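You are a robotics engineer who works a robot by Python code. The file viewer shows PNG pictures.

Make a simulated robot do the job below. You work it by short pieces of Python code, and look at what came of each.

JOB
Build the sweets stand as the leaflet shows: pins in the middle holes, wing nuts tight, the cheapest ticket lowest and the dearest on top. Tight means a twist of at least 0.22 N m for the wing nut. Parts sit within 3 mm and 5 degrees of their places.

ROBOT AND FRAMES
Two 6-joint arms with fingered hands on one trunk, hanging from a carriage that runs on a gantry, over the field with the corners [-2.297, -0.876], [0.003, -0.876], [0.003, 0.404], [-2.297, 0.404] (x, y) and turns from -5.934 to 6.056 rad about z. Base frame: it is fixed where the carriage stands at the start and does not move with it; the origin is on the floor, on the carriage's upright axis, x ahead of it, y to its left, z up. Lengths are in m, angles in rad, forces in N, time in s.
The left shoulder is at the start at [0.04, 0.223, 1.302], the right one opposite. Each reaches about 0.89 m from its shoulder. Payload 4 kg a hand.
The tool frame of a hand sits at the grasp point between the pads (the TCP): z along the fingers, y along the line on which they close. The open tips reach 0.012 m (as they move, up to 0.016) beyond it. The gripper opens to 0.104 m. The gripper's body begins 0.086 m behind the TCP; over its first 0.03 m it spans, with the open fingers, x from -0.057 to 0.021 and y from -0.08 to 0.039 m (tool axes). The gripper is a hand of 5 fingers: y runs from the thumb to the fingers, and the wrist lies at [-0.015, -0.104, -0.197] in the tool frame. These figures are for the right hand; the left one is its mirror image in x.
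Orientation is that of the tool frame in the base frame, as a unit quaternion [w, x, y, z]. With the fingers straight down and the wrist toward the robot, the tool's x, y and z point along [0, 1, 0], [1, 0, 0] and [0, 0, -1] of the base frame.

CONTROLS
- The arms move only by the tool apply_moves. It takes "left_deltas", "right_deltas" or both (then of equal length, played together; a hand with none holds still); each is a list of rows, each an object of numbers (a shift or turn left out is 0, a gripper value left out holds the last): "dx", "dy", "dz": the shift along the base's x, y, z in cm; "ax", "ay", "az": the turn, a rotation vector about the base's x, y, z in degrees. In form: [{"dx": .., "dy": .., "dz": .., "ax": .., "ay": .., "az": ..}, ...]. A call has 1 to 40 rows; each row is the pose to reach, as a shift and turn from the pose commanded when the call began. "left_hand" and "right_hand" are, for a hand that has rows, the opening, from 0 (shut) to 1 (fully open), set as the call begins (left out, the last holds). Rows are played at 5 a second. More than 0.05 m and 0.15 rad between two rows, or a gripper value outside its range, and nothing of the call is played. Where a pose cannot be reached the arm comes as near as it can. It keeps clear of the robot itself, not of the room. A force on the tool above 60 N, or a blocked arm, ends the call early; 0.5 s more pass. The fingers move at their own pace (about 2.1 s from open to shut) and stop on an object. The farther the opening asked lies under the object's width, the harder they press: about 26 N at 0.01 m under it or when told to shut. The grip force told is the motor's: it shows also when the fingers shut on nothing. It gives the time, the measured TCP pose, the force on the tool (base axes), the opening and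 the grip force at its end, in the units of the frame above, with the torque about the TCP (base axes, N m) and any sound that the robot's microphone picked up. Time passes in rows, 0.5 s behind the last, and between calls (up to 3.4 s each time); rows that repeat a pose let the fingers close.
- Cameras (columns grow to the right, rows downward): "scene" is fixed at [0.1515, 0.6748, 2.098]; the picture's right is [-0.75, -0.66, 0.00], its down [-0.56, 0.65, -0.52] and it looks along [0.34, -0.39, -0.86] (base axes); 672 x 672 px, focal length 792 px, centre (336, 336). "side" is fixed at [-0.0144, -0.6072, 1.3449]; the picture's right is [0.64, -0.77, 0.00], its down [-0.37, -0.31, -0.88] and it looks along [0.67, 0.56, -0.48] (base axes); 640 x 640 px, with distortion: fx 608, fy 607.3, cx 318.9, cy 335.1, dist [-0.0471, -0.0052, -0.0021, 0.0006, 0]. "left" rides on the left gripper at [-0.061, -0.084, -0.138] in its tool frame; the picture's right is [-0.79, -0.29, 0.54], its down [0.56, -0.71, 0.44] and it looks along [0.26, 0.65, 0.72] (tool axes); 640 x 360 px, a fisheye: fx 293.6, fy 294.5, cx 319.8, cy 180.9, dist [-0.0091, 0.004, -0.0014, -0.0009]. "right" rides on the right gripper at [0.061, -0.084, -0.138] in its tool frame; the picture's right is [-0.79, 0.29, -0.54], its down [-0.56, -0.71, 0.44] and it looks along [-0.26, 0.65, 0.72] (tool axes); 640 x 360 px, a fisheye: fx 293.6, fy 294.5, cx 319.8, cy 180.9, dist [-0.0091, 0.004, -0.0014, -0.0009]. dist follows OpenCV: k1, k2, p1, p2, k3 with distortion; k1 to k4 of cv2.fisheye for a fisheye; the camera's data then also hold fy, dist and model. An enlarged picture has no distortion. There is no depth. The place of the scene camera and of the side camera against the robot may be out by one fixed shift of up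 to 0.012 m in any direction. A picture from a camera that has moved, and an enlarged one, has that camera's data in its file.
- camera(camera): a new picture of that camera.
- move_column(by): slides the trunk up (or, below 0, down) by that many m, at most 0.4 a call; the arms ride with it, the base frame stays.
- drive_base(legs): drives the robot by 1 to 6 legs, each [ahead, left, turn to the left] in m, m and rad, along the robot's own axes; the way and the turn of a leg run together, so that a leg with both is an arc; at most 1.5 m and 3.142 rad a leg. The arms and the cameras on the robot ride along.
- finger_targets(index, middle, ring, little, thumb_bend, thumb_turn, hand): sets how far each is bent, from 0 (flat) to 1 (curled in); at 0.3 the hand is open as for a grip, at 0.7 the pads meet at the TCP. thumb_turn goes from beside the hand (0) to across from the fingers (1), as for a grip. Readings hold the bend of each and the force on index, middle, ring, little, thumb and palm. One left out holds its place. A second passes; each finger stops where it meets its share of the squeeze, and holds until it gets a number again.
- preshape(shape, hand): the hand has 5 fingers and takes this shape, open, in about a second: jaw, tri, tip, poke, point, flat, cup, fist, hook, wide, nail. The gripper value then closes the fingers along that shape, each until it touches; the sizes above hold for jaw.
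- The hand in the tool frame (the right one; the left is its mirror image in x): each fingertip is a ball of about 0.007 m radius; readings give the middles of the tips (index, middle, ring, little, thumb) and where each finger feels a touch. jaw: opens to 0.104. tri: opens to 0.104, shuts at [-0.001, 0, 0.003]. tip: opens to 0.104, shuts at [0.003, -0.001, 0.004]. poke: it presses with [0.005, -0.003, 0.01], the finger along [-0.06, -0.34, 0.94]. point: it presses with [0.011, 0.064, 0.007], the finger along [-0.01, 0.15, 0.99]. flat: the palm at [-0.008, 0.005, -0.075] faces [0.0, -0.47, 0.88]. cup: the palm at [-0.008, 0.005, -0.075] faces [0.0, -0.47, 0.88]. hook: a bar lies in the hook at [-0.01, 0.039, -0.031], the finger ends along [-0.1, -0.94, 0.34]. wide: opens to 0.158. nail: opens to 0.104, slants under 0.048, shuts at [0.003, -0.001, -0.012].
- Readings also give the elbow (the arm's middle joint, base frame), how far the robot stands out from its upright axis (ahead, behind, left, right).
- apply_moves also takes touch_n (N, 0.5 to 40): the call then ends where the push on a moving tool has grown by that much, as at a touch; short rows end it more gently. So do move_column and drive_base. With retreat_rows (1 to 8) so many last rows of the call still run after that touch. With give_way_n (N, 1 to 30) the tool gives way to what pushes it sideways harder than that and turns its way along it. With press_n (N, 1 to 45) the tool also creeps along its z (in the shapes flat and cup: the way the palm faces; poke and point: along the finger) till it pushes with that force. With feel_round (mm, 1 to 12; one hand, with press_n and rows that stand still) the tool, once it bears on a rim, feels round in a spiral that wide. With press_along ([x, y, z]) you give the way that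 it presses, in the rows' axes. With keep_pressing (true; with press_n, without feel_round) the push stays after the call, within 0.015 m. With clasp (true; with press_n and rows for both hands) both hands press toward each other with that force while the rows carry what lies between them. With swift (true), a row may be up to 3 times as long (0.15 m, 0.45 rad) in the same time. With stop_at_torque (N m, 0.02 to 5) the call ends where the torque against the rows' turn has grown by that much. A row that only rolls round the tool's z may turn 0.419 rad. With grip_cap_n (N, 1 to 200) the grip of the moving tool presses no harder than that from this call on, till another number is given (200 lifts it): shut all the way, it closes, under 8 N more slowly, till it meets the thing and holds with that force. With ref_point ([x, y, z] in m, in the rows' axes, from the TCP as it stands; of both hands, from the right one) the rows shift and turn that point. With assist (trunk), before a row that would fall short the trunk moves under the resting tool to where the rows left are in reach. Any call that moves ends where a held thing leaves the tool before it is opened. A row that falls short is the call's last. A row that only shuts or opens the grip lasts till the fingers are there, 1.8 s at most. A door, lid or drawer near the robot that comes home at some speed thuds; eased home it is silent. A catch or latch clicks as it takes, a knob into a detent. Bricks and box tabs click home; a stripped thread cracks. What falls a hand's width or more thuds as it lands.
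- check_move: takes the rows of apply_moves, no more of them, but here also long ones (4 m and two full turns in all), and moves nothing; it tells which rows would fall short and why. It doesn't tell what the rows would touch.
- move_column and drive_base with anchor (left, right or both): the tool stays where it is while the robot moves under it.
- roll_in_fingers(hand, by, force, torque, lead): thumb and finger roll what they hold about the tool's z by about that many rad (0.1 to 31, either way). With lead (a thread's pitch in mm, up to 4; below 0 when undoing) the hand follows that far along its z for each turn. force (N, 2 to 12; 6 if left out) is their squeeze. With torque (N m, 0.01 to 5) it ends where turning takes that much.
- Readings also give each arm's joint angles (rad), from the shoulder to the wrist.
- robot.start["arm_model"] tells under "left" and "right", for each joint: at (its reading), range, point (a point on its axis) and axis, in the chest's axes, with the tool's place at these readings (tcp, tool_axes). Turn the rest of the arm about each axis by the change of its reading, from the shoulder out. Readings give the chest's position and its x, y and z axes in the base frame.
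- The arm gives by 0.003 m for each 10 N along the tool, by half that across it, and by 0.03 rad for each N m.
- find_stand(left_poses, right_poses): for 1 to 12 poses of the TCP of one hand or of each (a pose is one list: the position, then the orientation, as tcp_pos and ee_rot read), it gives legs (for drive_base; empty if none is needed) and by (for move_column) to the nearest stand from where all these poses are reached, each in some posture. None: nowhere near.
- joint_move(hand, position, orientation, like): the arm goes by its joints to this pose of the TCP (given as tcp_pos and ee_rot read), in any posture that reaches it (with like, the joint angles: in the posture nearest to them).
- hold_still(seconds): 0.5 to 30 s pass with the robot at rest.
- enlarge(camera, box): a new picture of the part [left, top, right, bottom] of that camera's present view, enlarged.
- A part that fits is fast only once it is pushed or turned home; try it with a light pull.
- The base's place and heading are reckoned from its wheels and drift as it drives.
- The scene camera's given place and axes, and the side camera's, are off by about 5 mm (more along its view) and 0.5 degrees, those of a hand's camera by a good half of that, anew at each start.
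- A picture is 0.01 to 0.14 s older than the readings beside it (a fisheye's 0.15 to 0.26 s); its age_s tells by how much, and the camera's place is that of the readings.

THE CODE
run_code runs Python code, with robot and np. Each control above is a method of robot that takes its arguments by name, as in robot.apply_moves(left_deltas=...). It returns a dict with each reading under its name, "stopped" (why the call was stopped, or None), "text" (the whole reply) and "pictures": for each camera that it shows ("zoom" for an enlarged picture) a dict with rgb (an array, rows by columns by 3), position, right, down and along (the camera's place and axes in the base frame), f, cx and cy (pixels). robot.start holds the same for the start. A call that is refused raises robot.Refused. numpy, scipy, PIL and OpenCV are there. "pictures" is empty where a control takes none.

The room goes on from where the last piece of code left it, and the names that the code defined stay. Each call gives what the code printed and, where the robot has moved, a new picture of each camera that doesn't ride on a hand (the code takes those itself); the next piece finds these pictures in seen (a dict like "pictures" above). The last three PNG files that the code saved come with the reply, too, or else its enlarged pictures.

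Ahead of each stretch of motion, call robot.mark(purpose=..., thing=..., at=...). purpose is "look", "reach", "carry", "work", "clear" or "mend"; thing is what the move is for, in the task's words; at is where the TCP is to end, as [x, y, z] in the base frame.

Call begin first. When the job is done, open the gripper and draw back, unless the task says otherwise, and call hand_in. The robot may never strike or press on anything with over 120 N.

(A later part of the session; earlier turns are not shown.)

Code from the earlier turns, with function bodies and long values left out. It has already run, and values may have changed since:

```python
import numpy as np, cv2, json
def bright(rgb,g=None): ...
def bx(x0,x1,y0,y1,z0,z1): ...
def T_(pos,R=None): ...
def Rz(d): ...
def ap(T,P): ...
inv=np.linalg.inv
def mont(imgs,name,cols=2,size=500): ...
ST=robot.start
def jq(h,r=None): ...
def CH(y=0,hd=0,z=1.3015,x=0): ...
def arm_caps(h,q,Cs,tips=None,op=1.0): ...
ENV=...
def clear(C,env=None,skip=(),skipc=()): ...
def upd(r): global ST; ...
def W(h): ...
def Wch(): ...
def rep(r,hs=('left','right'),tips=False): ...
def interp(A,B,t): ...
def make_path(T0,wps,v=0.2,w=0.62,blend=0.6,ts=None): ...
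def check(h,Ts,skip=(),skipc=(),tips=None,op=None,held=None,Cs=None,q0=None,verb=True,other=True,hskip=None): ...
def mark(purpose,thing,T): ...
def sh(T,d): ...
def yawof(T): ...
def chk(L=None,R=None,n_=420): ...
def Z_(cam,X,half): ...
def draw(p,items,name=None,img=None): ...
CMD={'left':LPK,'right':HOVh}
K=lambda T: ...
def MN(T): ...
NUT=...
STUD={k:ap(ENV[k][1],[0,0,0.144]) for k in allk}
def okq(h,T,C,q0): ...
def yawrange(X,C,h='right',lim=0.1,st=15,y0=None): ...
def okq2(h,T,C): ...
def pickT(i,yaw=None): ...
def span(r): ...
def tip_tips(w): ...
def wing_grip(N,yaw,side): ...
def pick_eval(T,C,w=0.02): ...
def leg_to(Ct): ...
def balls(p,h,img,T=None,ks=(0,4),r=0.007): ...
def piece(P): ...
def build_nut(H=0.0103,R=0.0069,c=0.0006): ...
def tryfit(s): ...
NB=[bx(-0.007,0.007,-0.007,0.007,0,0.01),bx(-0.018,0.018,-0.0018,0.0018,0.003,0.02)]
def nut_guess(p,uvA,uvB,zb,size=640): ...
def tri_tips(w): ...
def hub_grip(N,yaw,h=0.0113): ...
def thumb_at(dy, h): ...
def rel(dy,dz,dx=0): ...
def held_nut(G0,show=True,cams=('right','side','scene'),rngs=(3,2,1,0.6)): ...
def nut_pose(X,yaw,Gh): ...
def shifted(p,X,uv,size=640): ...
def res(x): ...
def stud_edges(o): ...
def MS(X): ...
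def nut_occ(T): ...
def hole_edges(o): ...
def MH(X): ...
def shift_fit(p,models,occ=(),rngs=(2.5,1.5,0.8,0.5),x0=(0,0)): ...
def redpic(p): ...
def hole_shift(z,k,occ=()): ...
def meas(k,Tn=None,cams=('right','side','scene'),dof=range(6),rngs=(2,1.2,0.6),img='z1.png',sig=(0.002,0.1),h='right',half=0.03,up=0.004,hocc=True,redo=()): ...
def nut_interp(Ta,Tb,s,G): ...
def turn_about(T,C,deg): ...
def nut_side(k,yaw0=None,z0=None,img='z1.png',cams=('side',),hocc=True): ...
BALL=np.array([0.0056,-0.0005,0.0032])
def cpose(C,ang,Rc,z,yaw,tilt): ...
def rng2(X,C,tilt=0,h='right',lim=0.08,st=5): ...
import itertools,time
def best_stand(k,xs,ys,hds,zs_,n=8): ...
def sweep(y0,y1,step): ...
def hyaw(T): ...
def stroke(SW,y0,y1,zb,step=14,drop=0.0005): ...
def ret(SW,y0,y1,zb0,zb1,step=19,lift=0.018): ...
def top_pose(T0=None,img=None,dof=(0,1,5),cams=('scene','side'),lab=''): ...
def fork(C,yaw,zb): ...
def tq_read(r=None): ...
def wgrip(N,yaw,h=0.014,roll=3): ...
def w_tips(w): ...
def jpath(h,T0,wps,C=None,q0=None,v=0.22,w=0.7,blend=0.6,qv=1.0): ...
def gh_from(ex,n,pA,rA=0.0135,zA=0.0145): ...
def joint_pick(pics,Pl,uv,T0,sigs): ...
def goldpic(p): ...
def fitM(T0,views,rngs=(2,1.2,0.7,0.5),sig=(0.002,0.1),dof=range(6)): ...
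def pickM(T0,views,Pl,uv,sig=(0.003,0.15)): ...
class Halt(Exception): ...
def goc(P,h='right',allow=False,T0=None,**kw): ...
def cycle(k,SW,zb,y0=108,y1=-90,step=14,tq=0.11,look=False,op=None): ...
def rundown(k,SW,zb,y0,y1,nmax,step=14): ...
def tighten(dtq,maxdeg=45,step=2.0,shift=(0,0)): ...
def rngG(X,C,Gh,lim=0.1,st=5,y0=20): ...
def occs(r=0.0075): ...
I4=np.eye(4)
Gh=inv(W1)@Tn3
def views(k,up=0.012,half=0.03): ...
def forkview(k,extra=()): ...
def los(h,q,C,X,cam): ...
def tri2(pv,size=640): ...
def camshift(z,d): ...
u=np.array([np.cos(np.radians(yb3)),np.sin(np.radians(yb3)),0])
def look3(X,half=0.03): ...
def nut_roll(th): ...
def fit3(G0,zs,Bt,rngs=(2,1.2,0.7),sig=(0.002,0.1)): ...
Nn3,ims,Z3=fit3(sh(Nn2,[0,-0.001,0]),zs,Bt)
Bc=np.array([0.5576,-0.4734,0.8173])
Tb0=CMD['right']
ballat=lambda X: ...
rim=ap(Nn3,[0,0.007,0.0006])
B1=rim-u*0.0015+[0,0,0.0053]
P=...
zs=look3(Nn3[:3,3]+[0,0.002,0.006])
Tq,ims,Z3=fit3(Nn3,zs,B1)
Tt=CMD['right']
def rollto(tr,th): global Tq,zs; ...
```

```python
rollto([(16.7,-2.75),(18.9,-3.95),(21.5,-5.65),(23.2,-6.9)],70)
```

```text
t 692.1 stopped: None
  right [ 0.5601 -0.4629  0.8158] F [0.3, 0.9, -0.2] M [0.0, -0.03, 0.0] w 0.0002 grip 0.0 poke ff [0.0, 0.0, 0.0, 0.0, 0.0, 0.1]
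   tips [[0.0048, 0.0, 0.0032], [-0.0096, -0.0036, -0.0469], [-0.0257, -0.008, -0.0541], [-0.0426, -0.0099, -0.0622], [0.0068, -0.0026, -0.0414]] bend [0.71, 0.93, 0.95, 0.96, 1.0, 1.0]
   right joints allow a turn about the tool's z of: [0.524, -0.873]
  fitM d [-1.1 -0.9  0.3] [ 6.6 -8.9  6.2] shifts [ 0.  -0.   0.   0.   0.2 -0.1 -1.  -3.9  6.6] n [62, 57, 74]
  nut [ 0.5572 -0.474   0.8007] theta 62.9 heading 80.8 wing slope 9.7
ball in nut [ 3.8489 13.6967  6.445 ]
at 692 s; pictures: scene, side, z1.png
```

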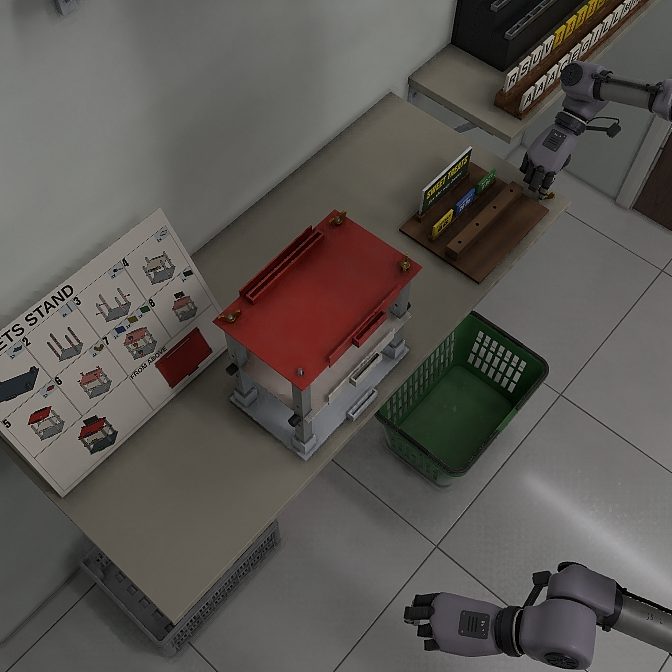

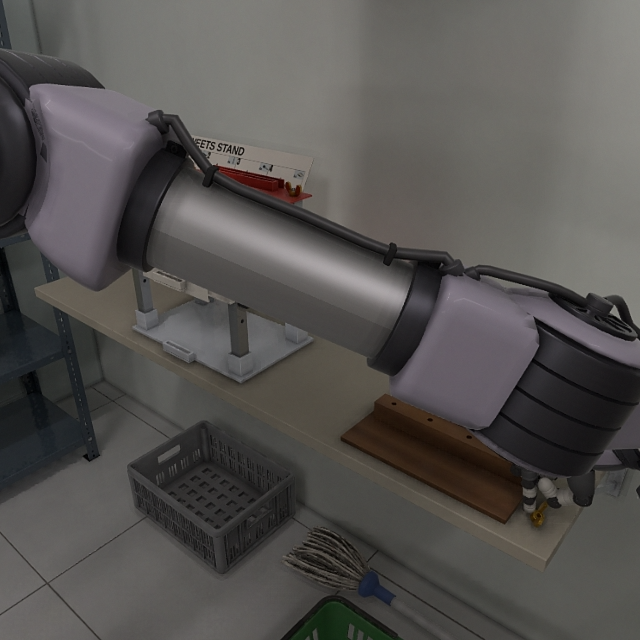

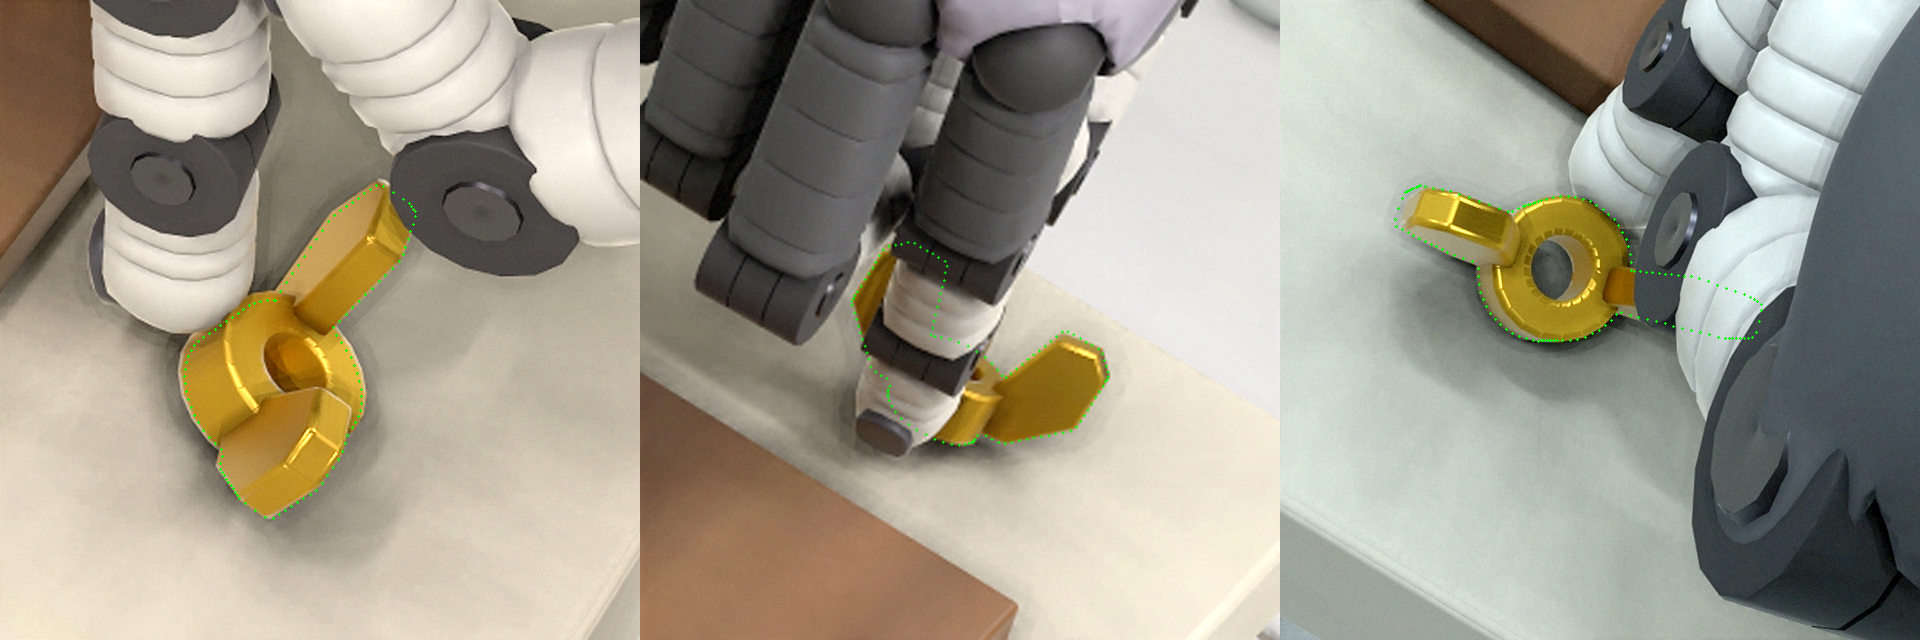

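```python
tr=[(24.5,-6.9),(26.5,-6.6),(28.5,-5.5),(30,-2),(30,6),(28,16)]
P=[sh(Tt,u*a_/1000+[0,0,b_/1000]) for a_,b_ in tr]
Nu=T_([0.5572,-0.473,0.7986],Rz(7)); dBc=B1-ap(Tt,BALL); print('true - commanded',dBc*1000)
Hg=sh(wgrip(Nu,95),-dBc+[0,0,0.032])
P+=[interp(P[-1],Hg,s) for s in (0.4,0.8,1.0)]; check('right',P,skip=('nut3',)); assert chk(R=P)
mark('mend','wing nut',P[-1]); r=goc(P,allow=True,tips=True)
zs=look3(Nu[:3,3]+[0,0,0.01]); Nu2,ims,Z3=fit3(Nu,zs,ap(W('right'),BALL)+dBc,rngs=(3,2,1.2,0.7),sig=(0.002,0.15)); mont(ims,'z1.png',3,640); print(yawof(Nu2))
```

```text
true - commanded [ 2.3983 -1.2116 -0.7683]
  right 9 rows; margin 0.51 maxdq 0.10 clear (0.0054, 'rack', 't0', 2) self (0.336, 'upper', 'upper', 0) held (9,) q [-0.51  1.48  1.28  2.36 -1.16 -1.8 ]
  check_move: every row is in reach
t 694.4 stopped: None
  right [ 0.5449 -0.4738  0.8475] F [0.5, 0.6, -0.3] M [0.01, 0.02, 0.0] w 0.0002 grip 0.1 poke ff [0.0, 0.1, 0.1, 0.0, 0.0, 0.1]
   tips [[0.0048, 0.0, 0.0032], [-0.0096, -0.0036, -0.0469], [-0.0257, -0.008, -0.0541], [-0.0426, -0.0099, -0.0622], [0.0068, -0.0026, -0.0414]] bend [0.71, 0.93, 0.95, 0.96, 1.0, 1.0]
   right joints allow a turn about the tool's z of: [0.0, -0.873]
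  fitM d [-22.6  -5.7  20.9] [-0.5  0.8  5. ] shifts [ -0.   -0.    0.   15.8  24.6  -0.   21.6   2.3 -16.3] n [67, 102, 64]
  nut [ 0.5346 -0.4787  0.8195] theta 89.0 heading -144.0 wing slope -0.9
11.967181790688025
at 694 s; pictures: scene, side, z1.png
```

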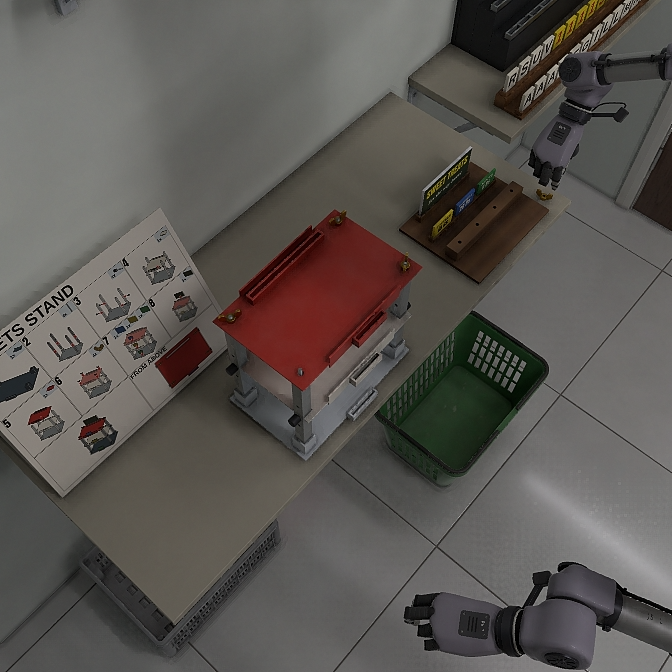

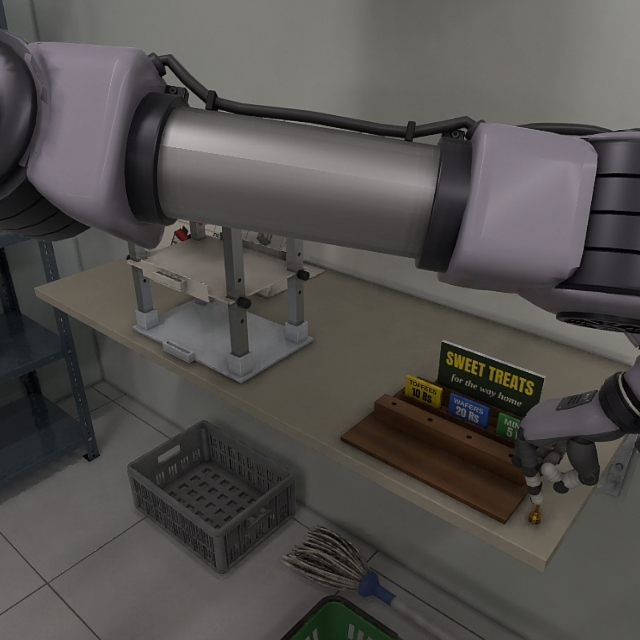

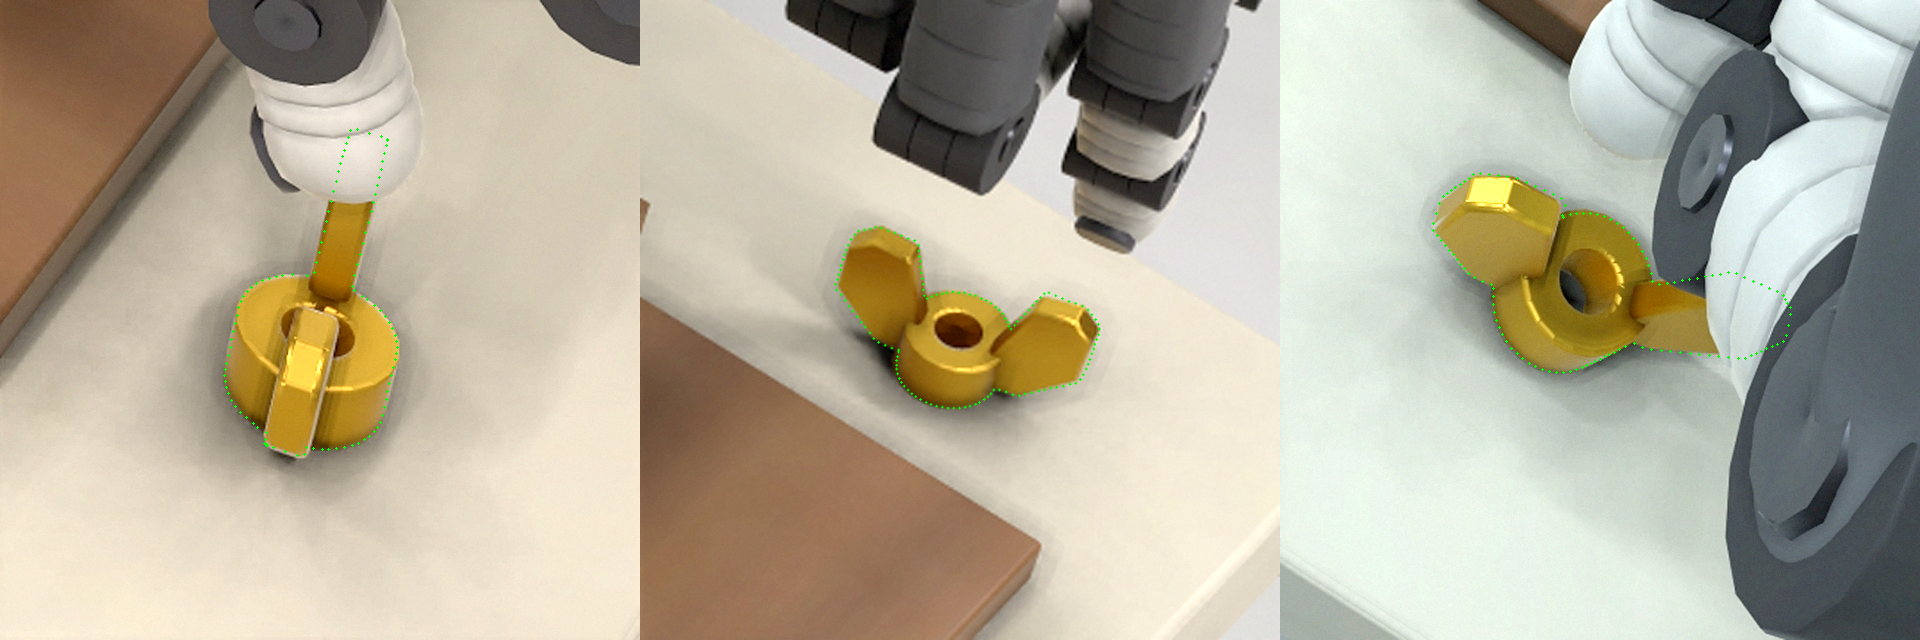

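```python
Nu=T_([0.5572,-0.473,0.7988],Rz(12)); ob=[([bx(-.008,.008,-.008,.008,-.009,.06)],T_(ap(W('right'),BALL)+dBc))]
Nu2,ims,_=fitM(Nu,[(Z3[0],I4,0.0002,ob),(Z3[1],I4,0.0004,ob)],rngs=(2,1.2,0.7),sig=(0.002,0.1),dof=(0,1,5)); print(Nu2[:3,3],yawof(Nu2)); NUT[3]=N=Nu2; ENV['nut3']=(NB,N)
G=sh(wgrip(N,yawof(N)+88),-dBc); print(G[:3,3]); check('right',make_path(CMD['right'],[G],v=0.06),tips=w_tips(0.02),skip=('nut3',))
mark('reach','wing nut',G)
r=upd(robot.preshape(shape='tip',hand='right')); rep(r,['right'],True)
r=upd(robot.finger_targets(hand='right',index=.62,ring=.62,thumb_bend=.62)); rep(r,['right'],True)
```

```text
fitM d [-0.9  0.  -0. ] [ 0.  -0.   0.3] shifts [-0.1 -0.  -0.   0.8  0.9  0. ] n [55, 100]
[ 0.5563 -0.473   0.7988] 12.256140204160909
[ 0.5442 -0.4735  0.8171]
  right 6 rows; margin 0.54 maxdq 0.09 clear (0.003, 'rack', 't2', 5) self (0.336, 'upper', 'upper', 0) held (9,) q [-0.25  1.25  1.21  2.02 -1.36 -1.79]
t 695.3 stopped: None
  right [ 0.5447 -0.4737  0.8475] F [-0.5, -0.1, 0.7] M [0.03, 0.0, 0.0] w 0.0952 grip 0.1 tip ff [0.0, 0.0, 0.0, 0.1, 0.0, 0.0]
   tips [[0.0103, 0.0525, 0.005], [-0.0096, -0.0036, -0.0469], [-0.0257, -0.008, -0.0541], [-0.0426, -0.0099, -0.0622], [0.0009, -0.0564, 0.0033]] bend [0.33, 0.93, 0.95, 0.96, 0.36, 0.98]
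t 696.6 stopped: None
  right [ 0.5447 -0.4737  0.8475] F [0.5, 0.1, -1.1] M [0.02, 0.0, -0.01] w 0.0378 grip 0.2 fingers ff [0.1, 0.0, 0.0, 0.0, 0.1, 0.1]
   tips [[0.0081, 0.0313, 0.0082], [-0.0096, -0.0036, -0.0469], [-0.0255, -0.0057, -0.0415], [-0.0426, -0.0099, -0.0622], [0.0052, -0.02, 0.0032]] bend [0.47, 0.93, 0.87, 0.96, 0.62, 0.98]
at 697 s; pictures: scene, side
```

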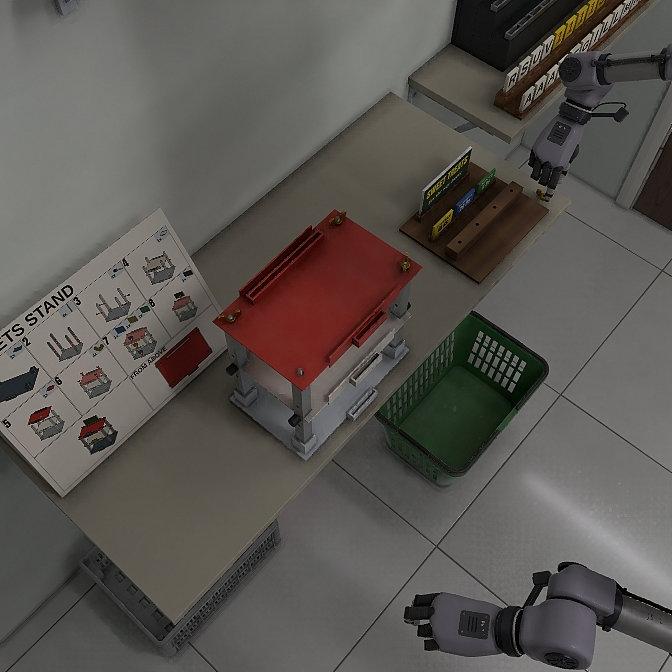

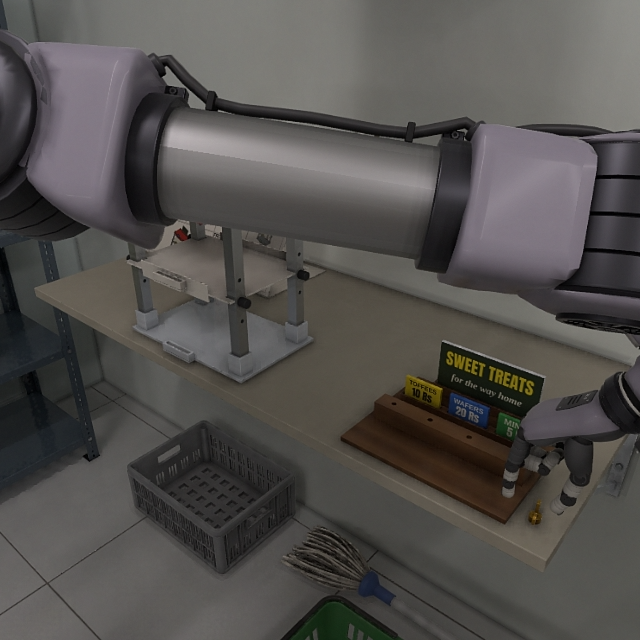

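```python
r=upd(robot.finger_targets(hand='right',thumb_turn=1.0,index=.625,ring=.625)); rep(r,['right'],True)
r=upd(robot.hold_still(seconds=4)); rep(r,['right'],True)
zs=look3(N[:3,3]+[0,0,0.025],0.045)
mont([balls(z,'right',draw(z,[MN(N if z['cam']!='right' else sh(N,-dBc))]),T=sh(CMD['right'],dBc) if z['cam']!='right' else None,ks=(0,2,4)) for z in zs],'z1.png',3,640)
```

```text
t 697.9 stopped: None
  right [ 0.5447 -0.4737  0.8475] F [0.1, -0.9, 0.3] M [-0.02, 0.03, 0.02] w 0.0329 grip 0.1 fingers ff [0.0, 0.0, 0.0, 0.0, 0.1, 0.1]
   tips [[0.0084, 0.0287, 0.0076], [-0.0096, -0.0036, -0.0469], [-0.0268, 0.002, -0.0277], [-0.0426, -0.0099, -0.0622], [0.0001, -0.0178, 0.0026]] bend [0.5, 0.93, 0.8, 0.96, 0.63, 1.0]
t 701.9 stopped: None
  right [ 0.5447 -0.4737  0.8475] F [-0.7, -0.4, -1.0] M [0.0, -0.02, -0.01] w 0.0329 grip 0.0 fingers ff [0.0, 0.1, 0.0, 0.0, 0.0, 0.1]
   tips [[0.0084, 0.0287, 0.0076], [-0.0096, -0.0036, -0.0469], [-0.0264, 0.0162, -0.0011], [-0.0426, -0.0099, -0.0622], [0.0001, -0.0178, 0.0026]] bend [0.5, 0.93, 0.64, 0.96, 0.63, 1.0]
at 702 s; pictures: scene, side, z1.png
```

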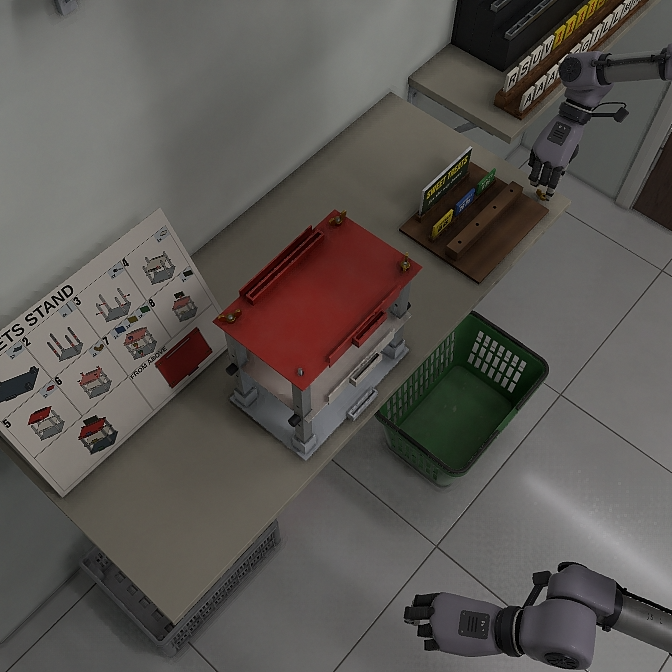

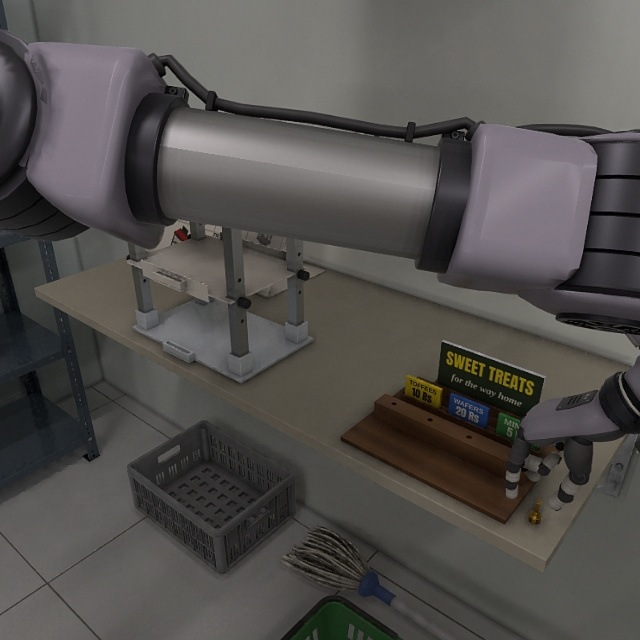

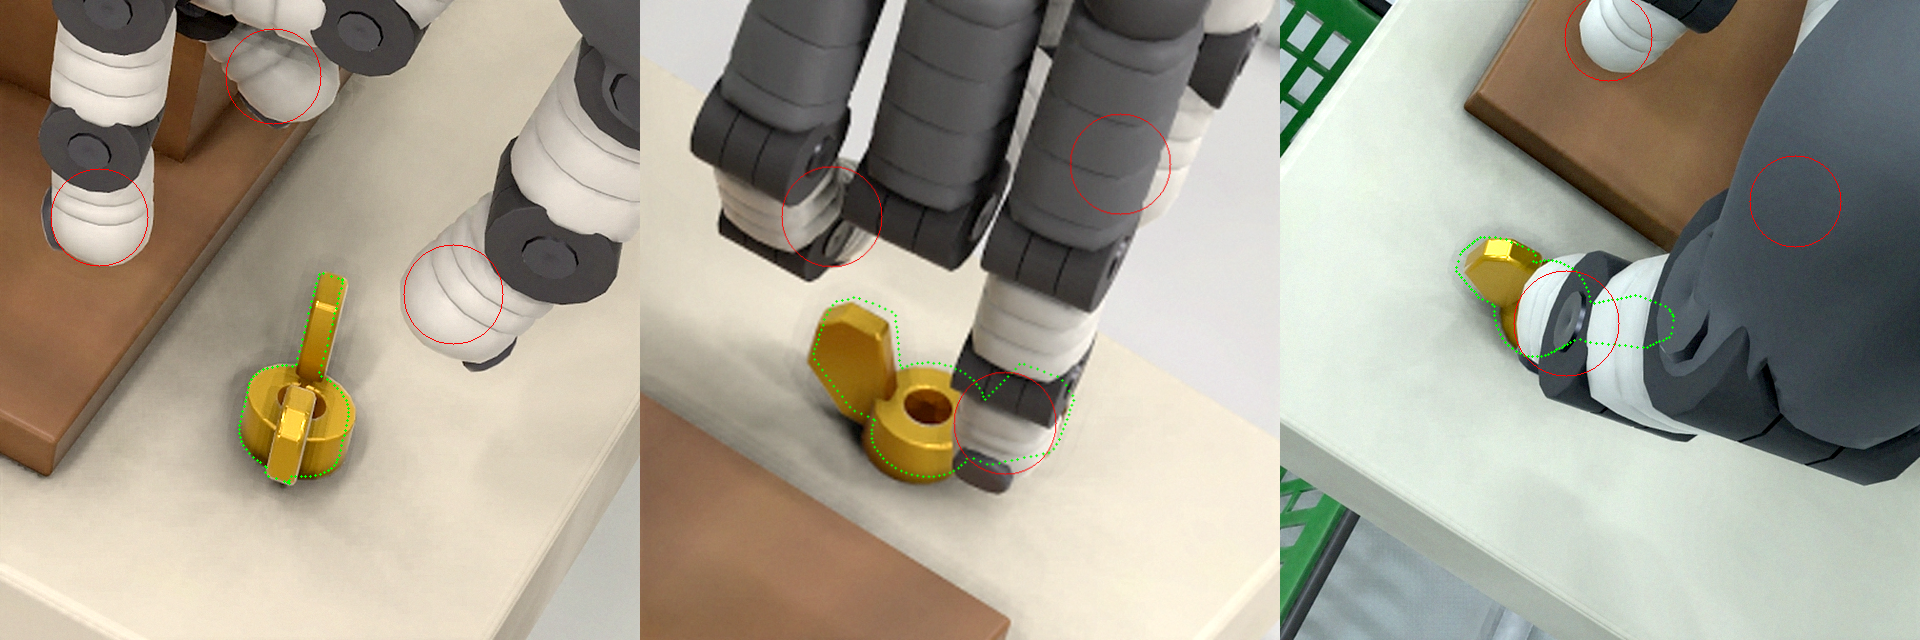

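```python
r=upd(robot.finger_targets(hand='right',index=.625)); rep(r,['right'],True)
```

```text
t 703.2 stopped: None
  right [ 0.5447 -0.4737  0.8475] F [-0.9, 0.4, 0.5] M [0.01, 0.04, 0.0] w 0.0273 grip 0.0 fingers ff [0.1, 0.0, 0.0, 0.1, 0.0, 0.0]
   tips [[0.0075, 0.0227, 0.0061], [-0.0096, -0.0036, -0.0469], [-0.0272, 0.0182, 0.0003], [-0.0426, -0.0099, -0.0622], [0.0001, -0.0178, 0.0026]] bend [0.55, 0.93, 0.62, 0.96, 0.63, 1.0]
at 703 s; pictures: scene, side
```

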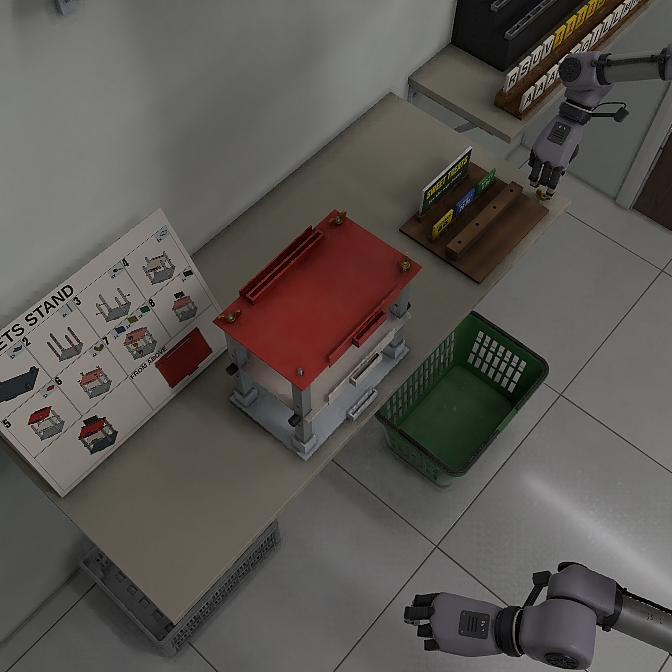

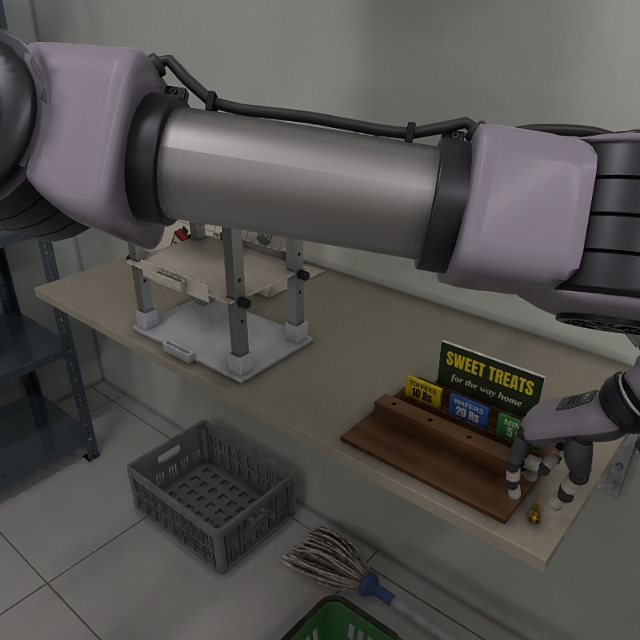

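```python
r=upd(robot.hold_still(seconds=1.5)); rep(r,['right'],True)
if r['right_bend'][0]<0.6:
    r=upd(robot.finger_targets(hand='right',index=.625,thumb_bend=.63)); rep(r,['right'],True)
```

```text
t 704.7 stopped: None
  right [ 0.5447 -0.4737  0.8475] F [-0.1, -0.6, 0.3] M [0.01, -0.03, 0.02] w 0.021 grip 0.0 fingers ff [0.1, 0.0, 0.0, 0.1, 0.0, 0.1]
   tips [[0.007, 0.0184, 0.0052], [-0.0096, -0.0036, -0.0469], [-0.0272, 0.0182, 0.0003], [-0.0426, -0.0099, -0.0622], [0.0001, -0.0178, 0.0026]] bend [0.62, 0.93, 0.62, 0.96, 0.63, 1.0]
at 705 s; pictures: scene, side
```

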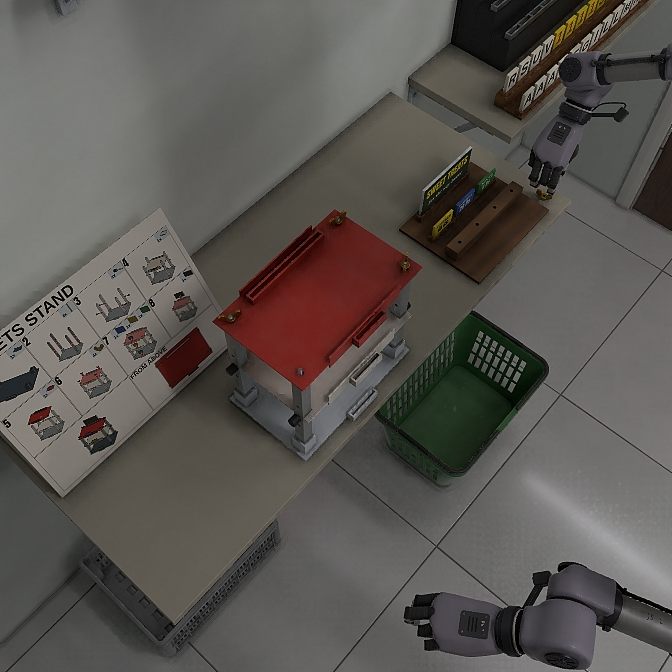

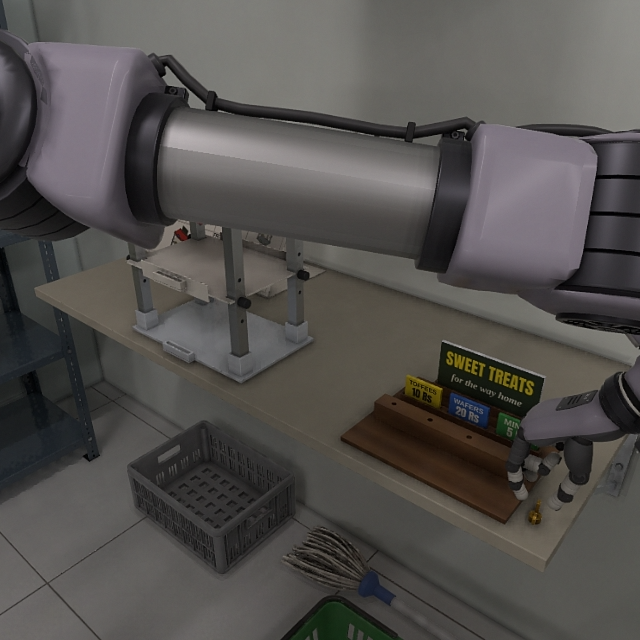

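```python
G=sh(wgrip(N,yawof(N)+87),-dBc+[0,-0.0003,0.0003])
P=make_path(CMD['right'],[G],v=0.06,blend=0.4); check('right',P,skip=('nut3',))
mark('reach','wing nut',G); r=goc(P,tips=True,allow=True)
zs=look3(N[:3,3]+[0,0,0.012],0.035)
mont([balls(z,'right',draw(z,[MN(N if z['cam']!='right' else sh(N,-dBc))]),T=sh(CMD['right'],dBc) if z['cam']!='right' else None,ks=(0,2,4)) for z in zs],'z1.png',3,640)
```

```text
right 5 rows; margin 0.55 maxdq 0.10 clear (0.0031, 'rack', 't2', 4) self (0.336, 'upper', 'upper', 0) held (9,) q [-0.27  1.26  1.22  2.04 -1.34 -1.78]
t 706.2 stopped: None
  right [ 0.5437 -0.473   0.8165] F [-0.7, -0.2, 0.2] M [-0.02, 0.01, -0.01] w 0.021 grip 0.1 fingers ff [0.0, 0.0, 0.0, 0.1, 0.1, 0.0]
   tips [[0.007, 0.0184, 0.0052], [-0.0096, -0.0036, -0.0469], [-0.0272, 0.0182, 0.0003], [-0.0426, -0.0099, -0.0622], [0.0001, -0.0178, 0.0026]] bend [0.62, 0.93, 0.62, 0.96, 0.63, 1.0]
   right joints allow a turn about the tool's z of: [0.349, -0.698]
at 706 s; pictures: scene, side, z1.png
```

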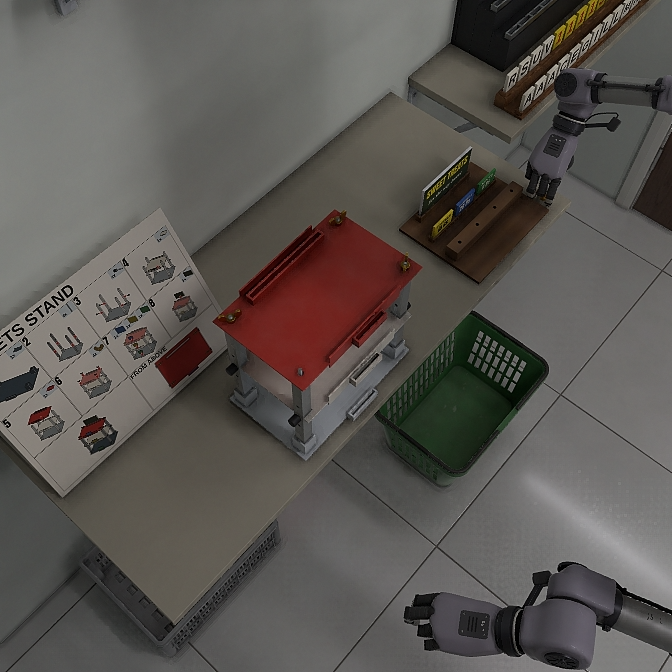

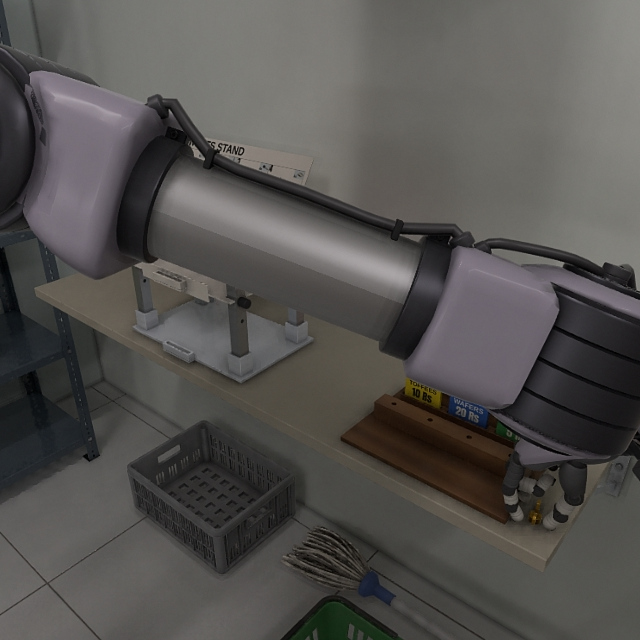

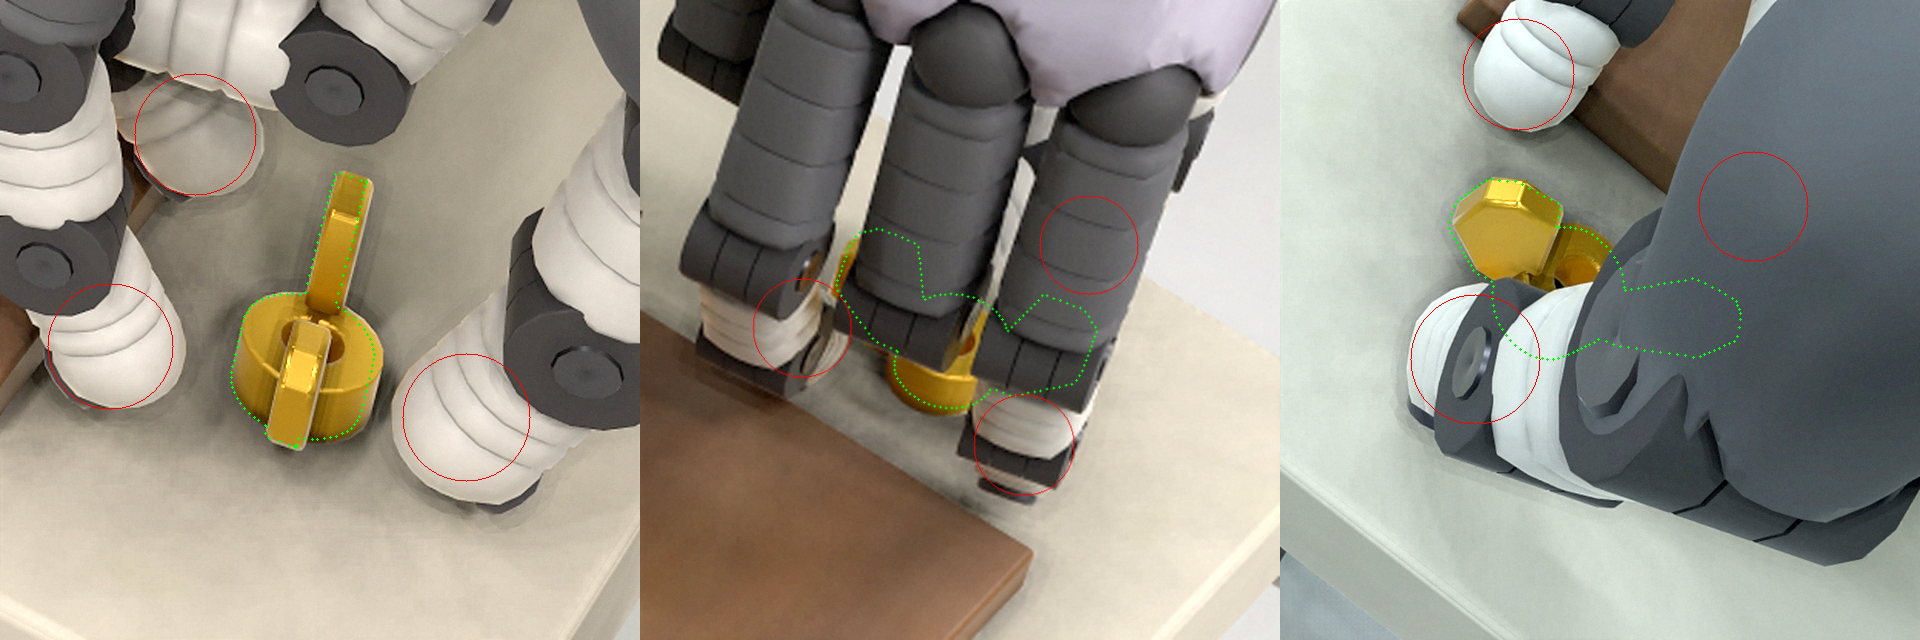

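```python
mark('reach','wing nut',G)
r=upd(robot.finger_targets(hand='right',index=.72,ring=.712,thumb_bend=.725)); rep(r,['right'],True)
zs=look3(N[:3,3]+[0,0,0.012],0.035); mont([bright(z['rgb']) for z in zs],'z1.png',3,640)
```

```text
t 707.5 stopped: None
  right [ 0.5437 -0.473   0.8166] F [-0.1, 0.0, -0.2] M [0.03, -0.01, 0.02] w 0.0023 grip 5.3 fingers ff [3.9, 0.0, 1.7, 0.0, 5.8, 0.1]
   tips [[0.0066, 0.0115, 0.0039], [-0.0096, -0.0036, -0.0469], [-0.0258, 0.0043, -0.0008], [-0.0426, -0.0099, -0.0622], [0.0009, -0.0043, 0.0033]] bend [0.67, 0.93, 0.71, 0.96, 0.7, 1.0]
   right_touch: [[0.0067, 0.0061, 0.004], -, [-0.025, -0.0009, -0.0009], -, [0.0003, 0.0008, 0.0034]]
at 707 s; pictures: scene, side, z1.png
```

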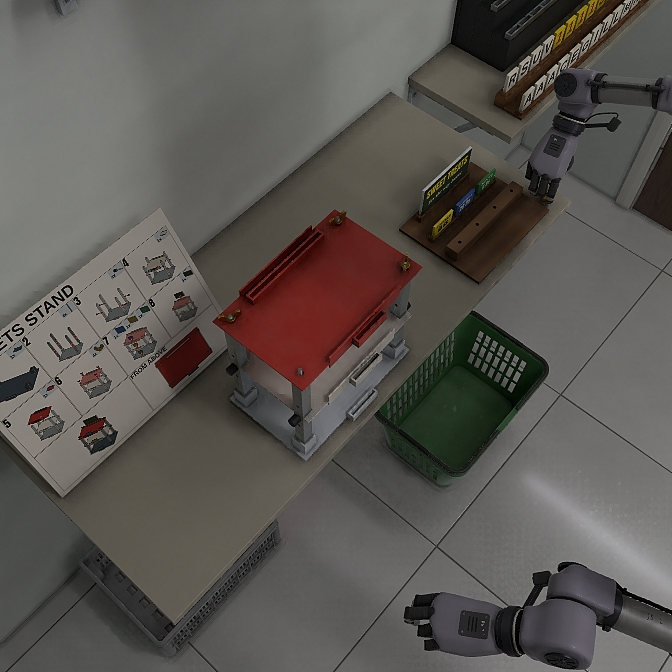

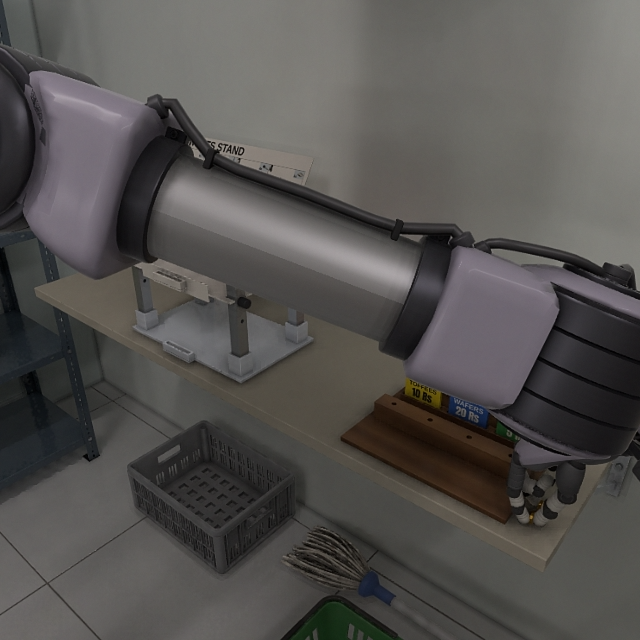

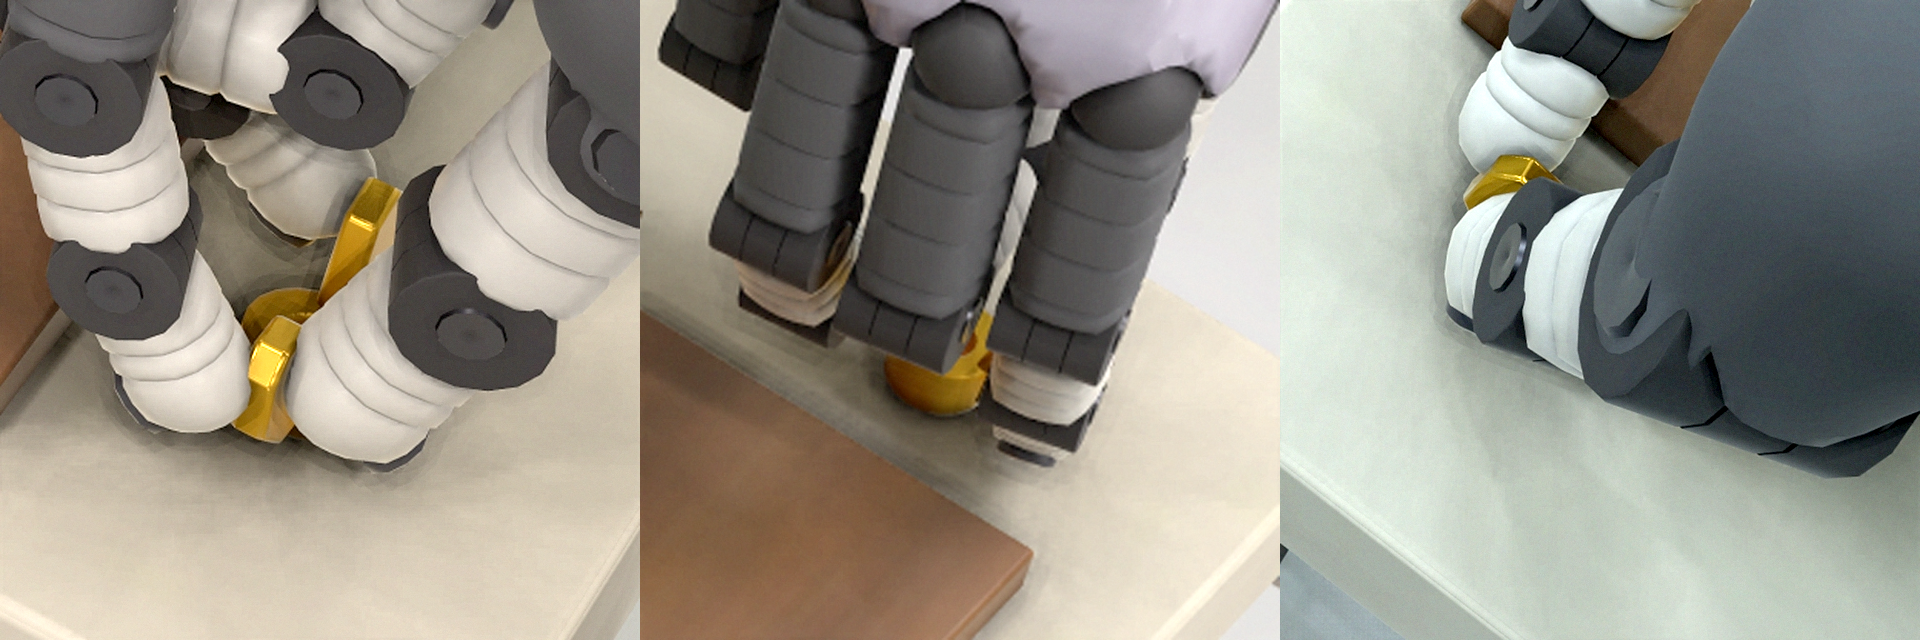

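```python
k='P-+'; S=STUD[k]; hd=yawof(Wch()); ENV.pop('nut3',None)
for x,y,cz in itertools.product([0.003,-0.025,-0.05],[0.28,0.31,0.35],[1.58,1.615]):
    C=CH(y,hd,cz,x); print(x,y,cz,'fork',rng2(S+[0,0,.005],C),'hold',rngG(S,C,Gh))
```

```text
0.003 0.28 1.58 fork (10, 130) hold (5, 115)
0.003 0.28 1.615 fork (10, 145) hold (0, 130)
0.003 0.31 1.58 fork (-5, 130) hold (-15, 115)
0.003 0.31 1.615 fork (-10, 140) hold (-20, 125)
0.003 0.35 1.58 fork (-90, 130) hold (-95, 115)
0.003 0.35 1.615 fork (-100, 140) hold (-105, 125)
-0.025 0.28 1.58 fork (-5, 135) hold (-15, 120)
-0.025 0.28 1.615 fork (-10, 165) hold (-20, 145)
-0.025 0.31 1.58 fork (-95, 135) hold (-100, 120)
-0.025 0.31 1.615 fork (-135, 180) hold (-120, 130)
-0.025 0.35 1.58 fork (-95, 135) hold (-100, 120)
-0.025 0.35 1.615 fork (-110, 145) hold (-110, 130)
-0.05 0.28 1.58 fork (-120, 160) hold (-115, 130)
-0.05 0.28 1.615 fork (-105, 145) hold (-120, 140)
-0.05 0.31 1.58 fork (-105, 140) hold (-105, 125)
-0.05 0.31 1.615 fork (-115, 150) hold (-130, 145)
-0.05 0.35 1.58 fork (-100, 135) hold (-105, 120)
-0.05 0.35 1.615 fork (-130, 155) hold (-130, 155)
at 707 s; pictures: none, as the robot has not moved
```

```python
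mark('carry','wing nut',S+[0,0,0.015])
r=upd(robot.move_column(by=float(1.61-Wch()[2,3]))); rep(r,['right'],True); CMD['right']=W('right')
Ct=CH(0.325,hd,1.61,-0.03); Dm=Ct[:3,3]-Wch()[:3,3]; print(Dm)
E=sh(nut_pose(S+[0,0,0.030],55,Gh),-Dm*[1,1,0]); print(E[:3,3])
P=make_path(CMD['right'],[E],v=0.22); qe=check('right',P,held=(NB,Gh)); assert chk(R=P)
r=goc(P,tips=True)
X=ap(W('right'),[-0.01,0,0.008]); V1=[Z_(c,X,0.03) for c in('side','scene')]; W1=W('right')
mont([draw(z,[MN(W1@Gh)]) for z in V1 if z is not None],'z1.png',2,800)
for s in np.linspace(0,1,9):
    C=sh(Wch(),Dm*[1,1,0]*s); print(clear(arm_caps('right',jq('right'),C,ST['right_fingertips'])),clear(arm_caps('left',jq('left'),C,ST['left_fingertips'])))
```

```text
t 712.2 stopped: None
  right [ 0.5439 -0.4741  1.152 ] F [-0.3, -1.1, -0.6] M [0.0, 0.0, -0.02] w 0.0027 grip 7.0 fingers ff [4.8, 0.1, 2.1, 0.1, 7.1, 0.0]
   tips [[0.0059, 0.0122, 0.0057], [-0.0096, -0.0036, -0.0469], [-0.0264, 0.0053, -0.001], [-0.0426, -0.0099, -0.0622], [-0.0003, -0.0039, 0.0017]] bend [0.66, 0.93, 0.71, 0.96, 0.7, 1.0]
   right_touch: [[0.0058, 0.0068, 0.0042], -, [-0.0253, -0.0011, -0.0017], -, [-0.0011, 0.0017, 0.0023]]
[-0.0358  0.3927  0.0039]
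[ 0.5828 -0.1028  1.1271]
  right 12 rows; margin 0.68 maxdq 0.22 clear (0.1038, 'nutP--', 'f0', 11) self (0.336, 'upper', 'upper', 0) held (0.1152, 'nutP--', 11) q [ 0.12  0.33  1.74  0.69 -1.33 -0.36]
  check_move: every row is in reach
t 715.1 stopped: None
  right [ 0.5825 -0.1033  1.1312] F [-0.4, 0.5, -0.4] M [0.0, -0.02, 0.01] w 0.0027 grip 6.1 fingers ff [4.5, 0.1, 2.1, 0.0, 6.8, 0.0]
   tips [[0.0059, 0.0122, 0.0057], [-0.0096, -0.0036, -0.0469], [-0.0262, 0.0039, -0.0017], [-0.0426, -0.0099, -0.0622], [-0.0003, -0.0039, 0.0017]] bend [0.66, 0.93, 0.71, 0.96, 0.7, 1.0]
   right_touch: [[0.0061, 0.0073, 0.0036], -, [-0.0248, -0.0008, -0.0023], -, [-0.0016, 0.0008, 0.0022]] | right joints allow a turn about the tool's z of: [2.618, -1.396]
(0.1048, 'nutP--', 'f0') (0.3295, 'red', 't0')
(0.0614, 'nutP--', 't0') (0.3485, 'red', 't0')
(0.0302, 'nutP--', 't0') (0.3731, 'red', 't0')
(0.033, 'nutP--', 't4') (0.3485, 'shelving', 'f3')
(0.0436, 'red', 't0') (0.2994, 'shelving', 'f3')
(0.0412, 'red', 't0') (0.2503, 'shelving', 'f3')
(0.039, 'red', 't0') (0.2012, 'shelving', 'f3')
(0.038, 'red', 't4') (0.1522, 'shelving', 'f3')
(0.0388, 'P-+', 't0') (0.1031, 'shelving', 'f3')
at 715 s; pictures: scene, side, z1.png
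```

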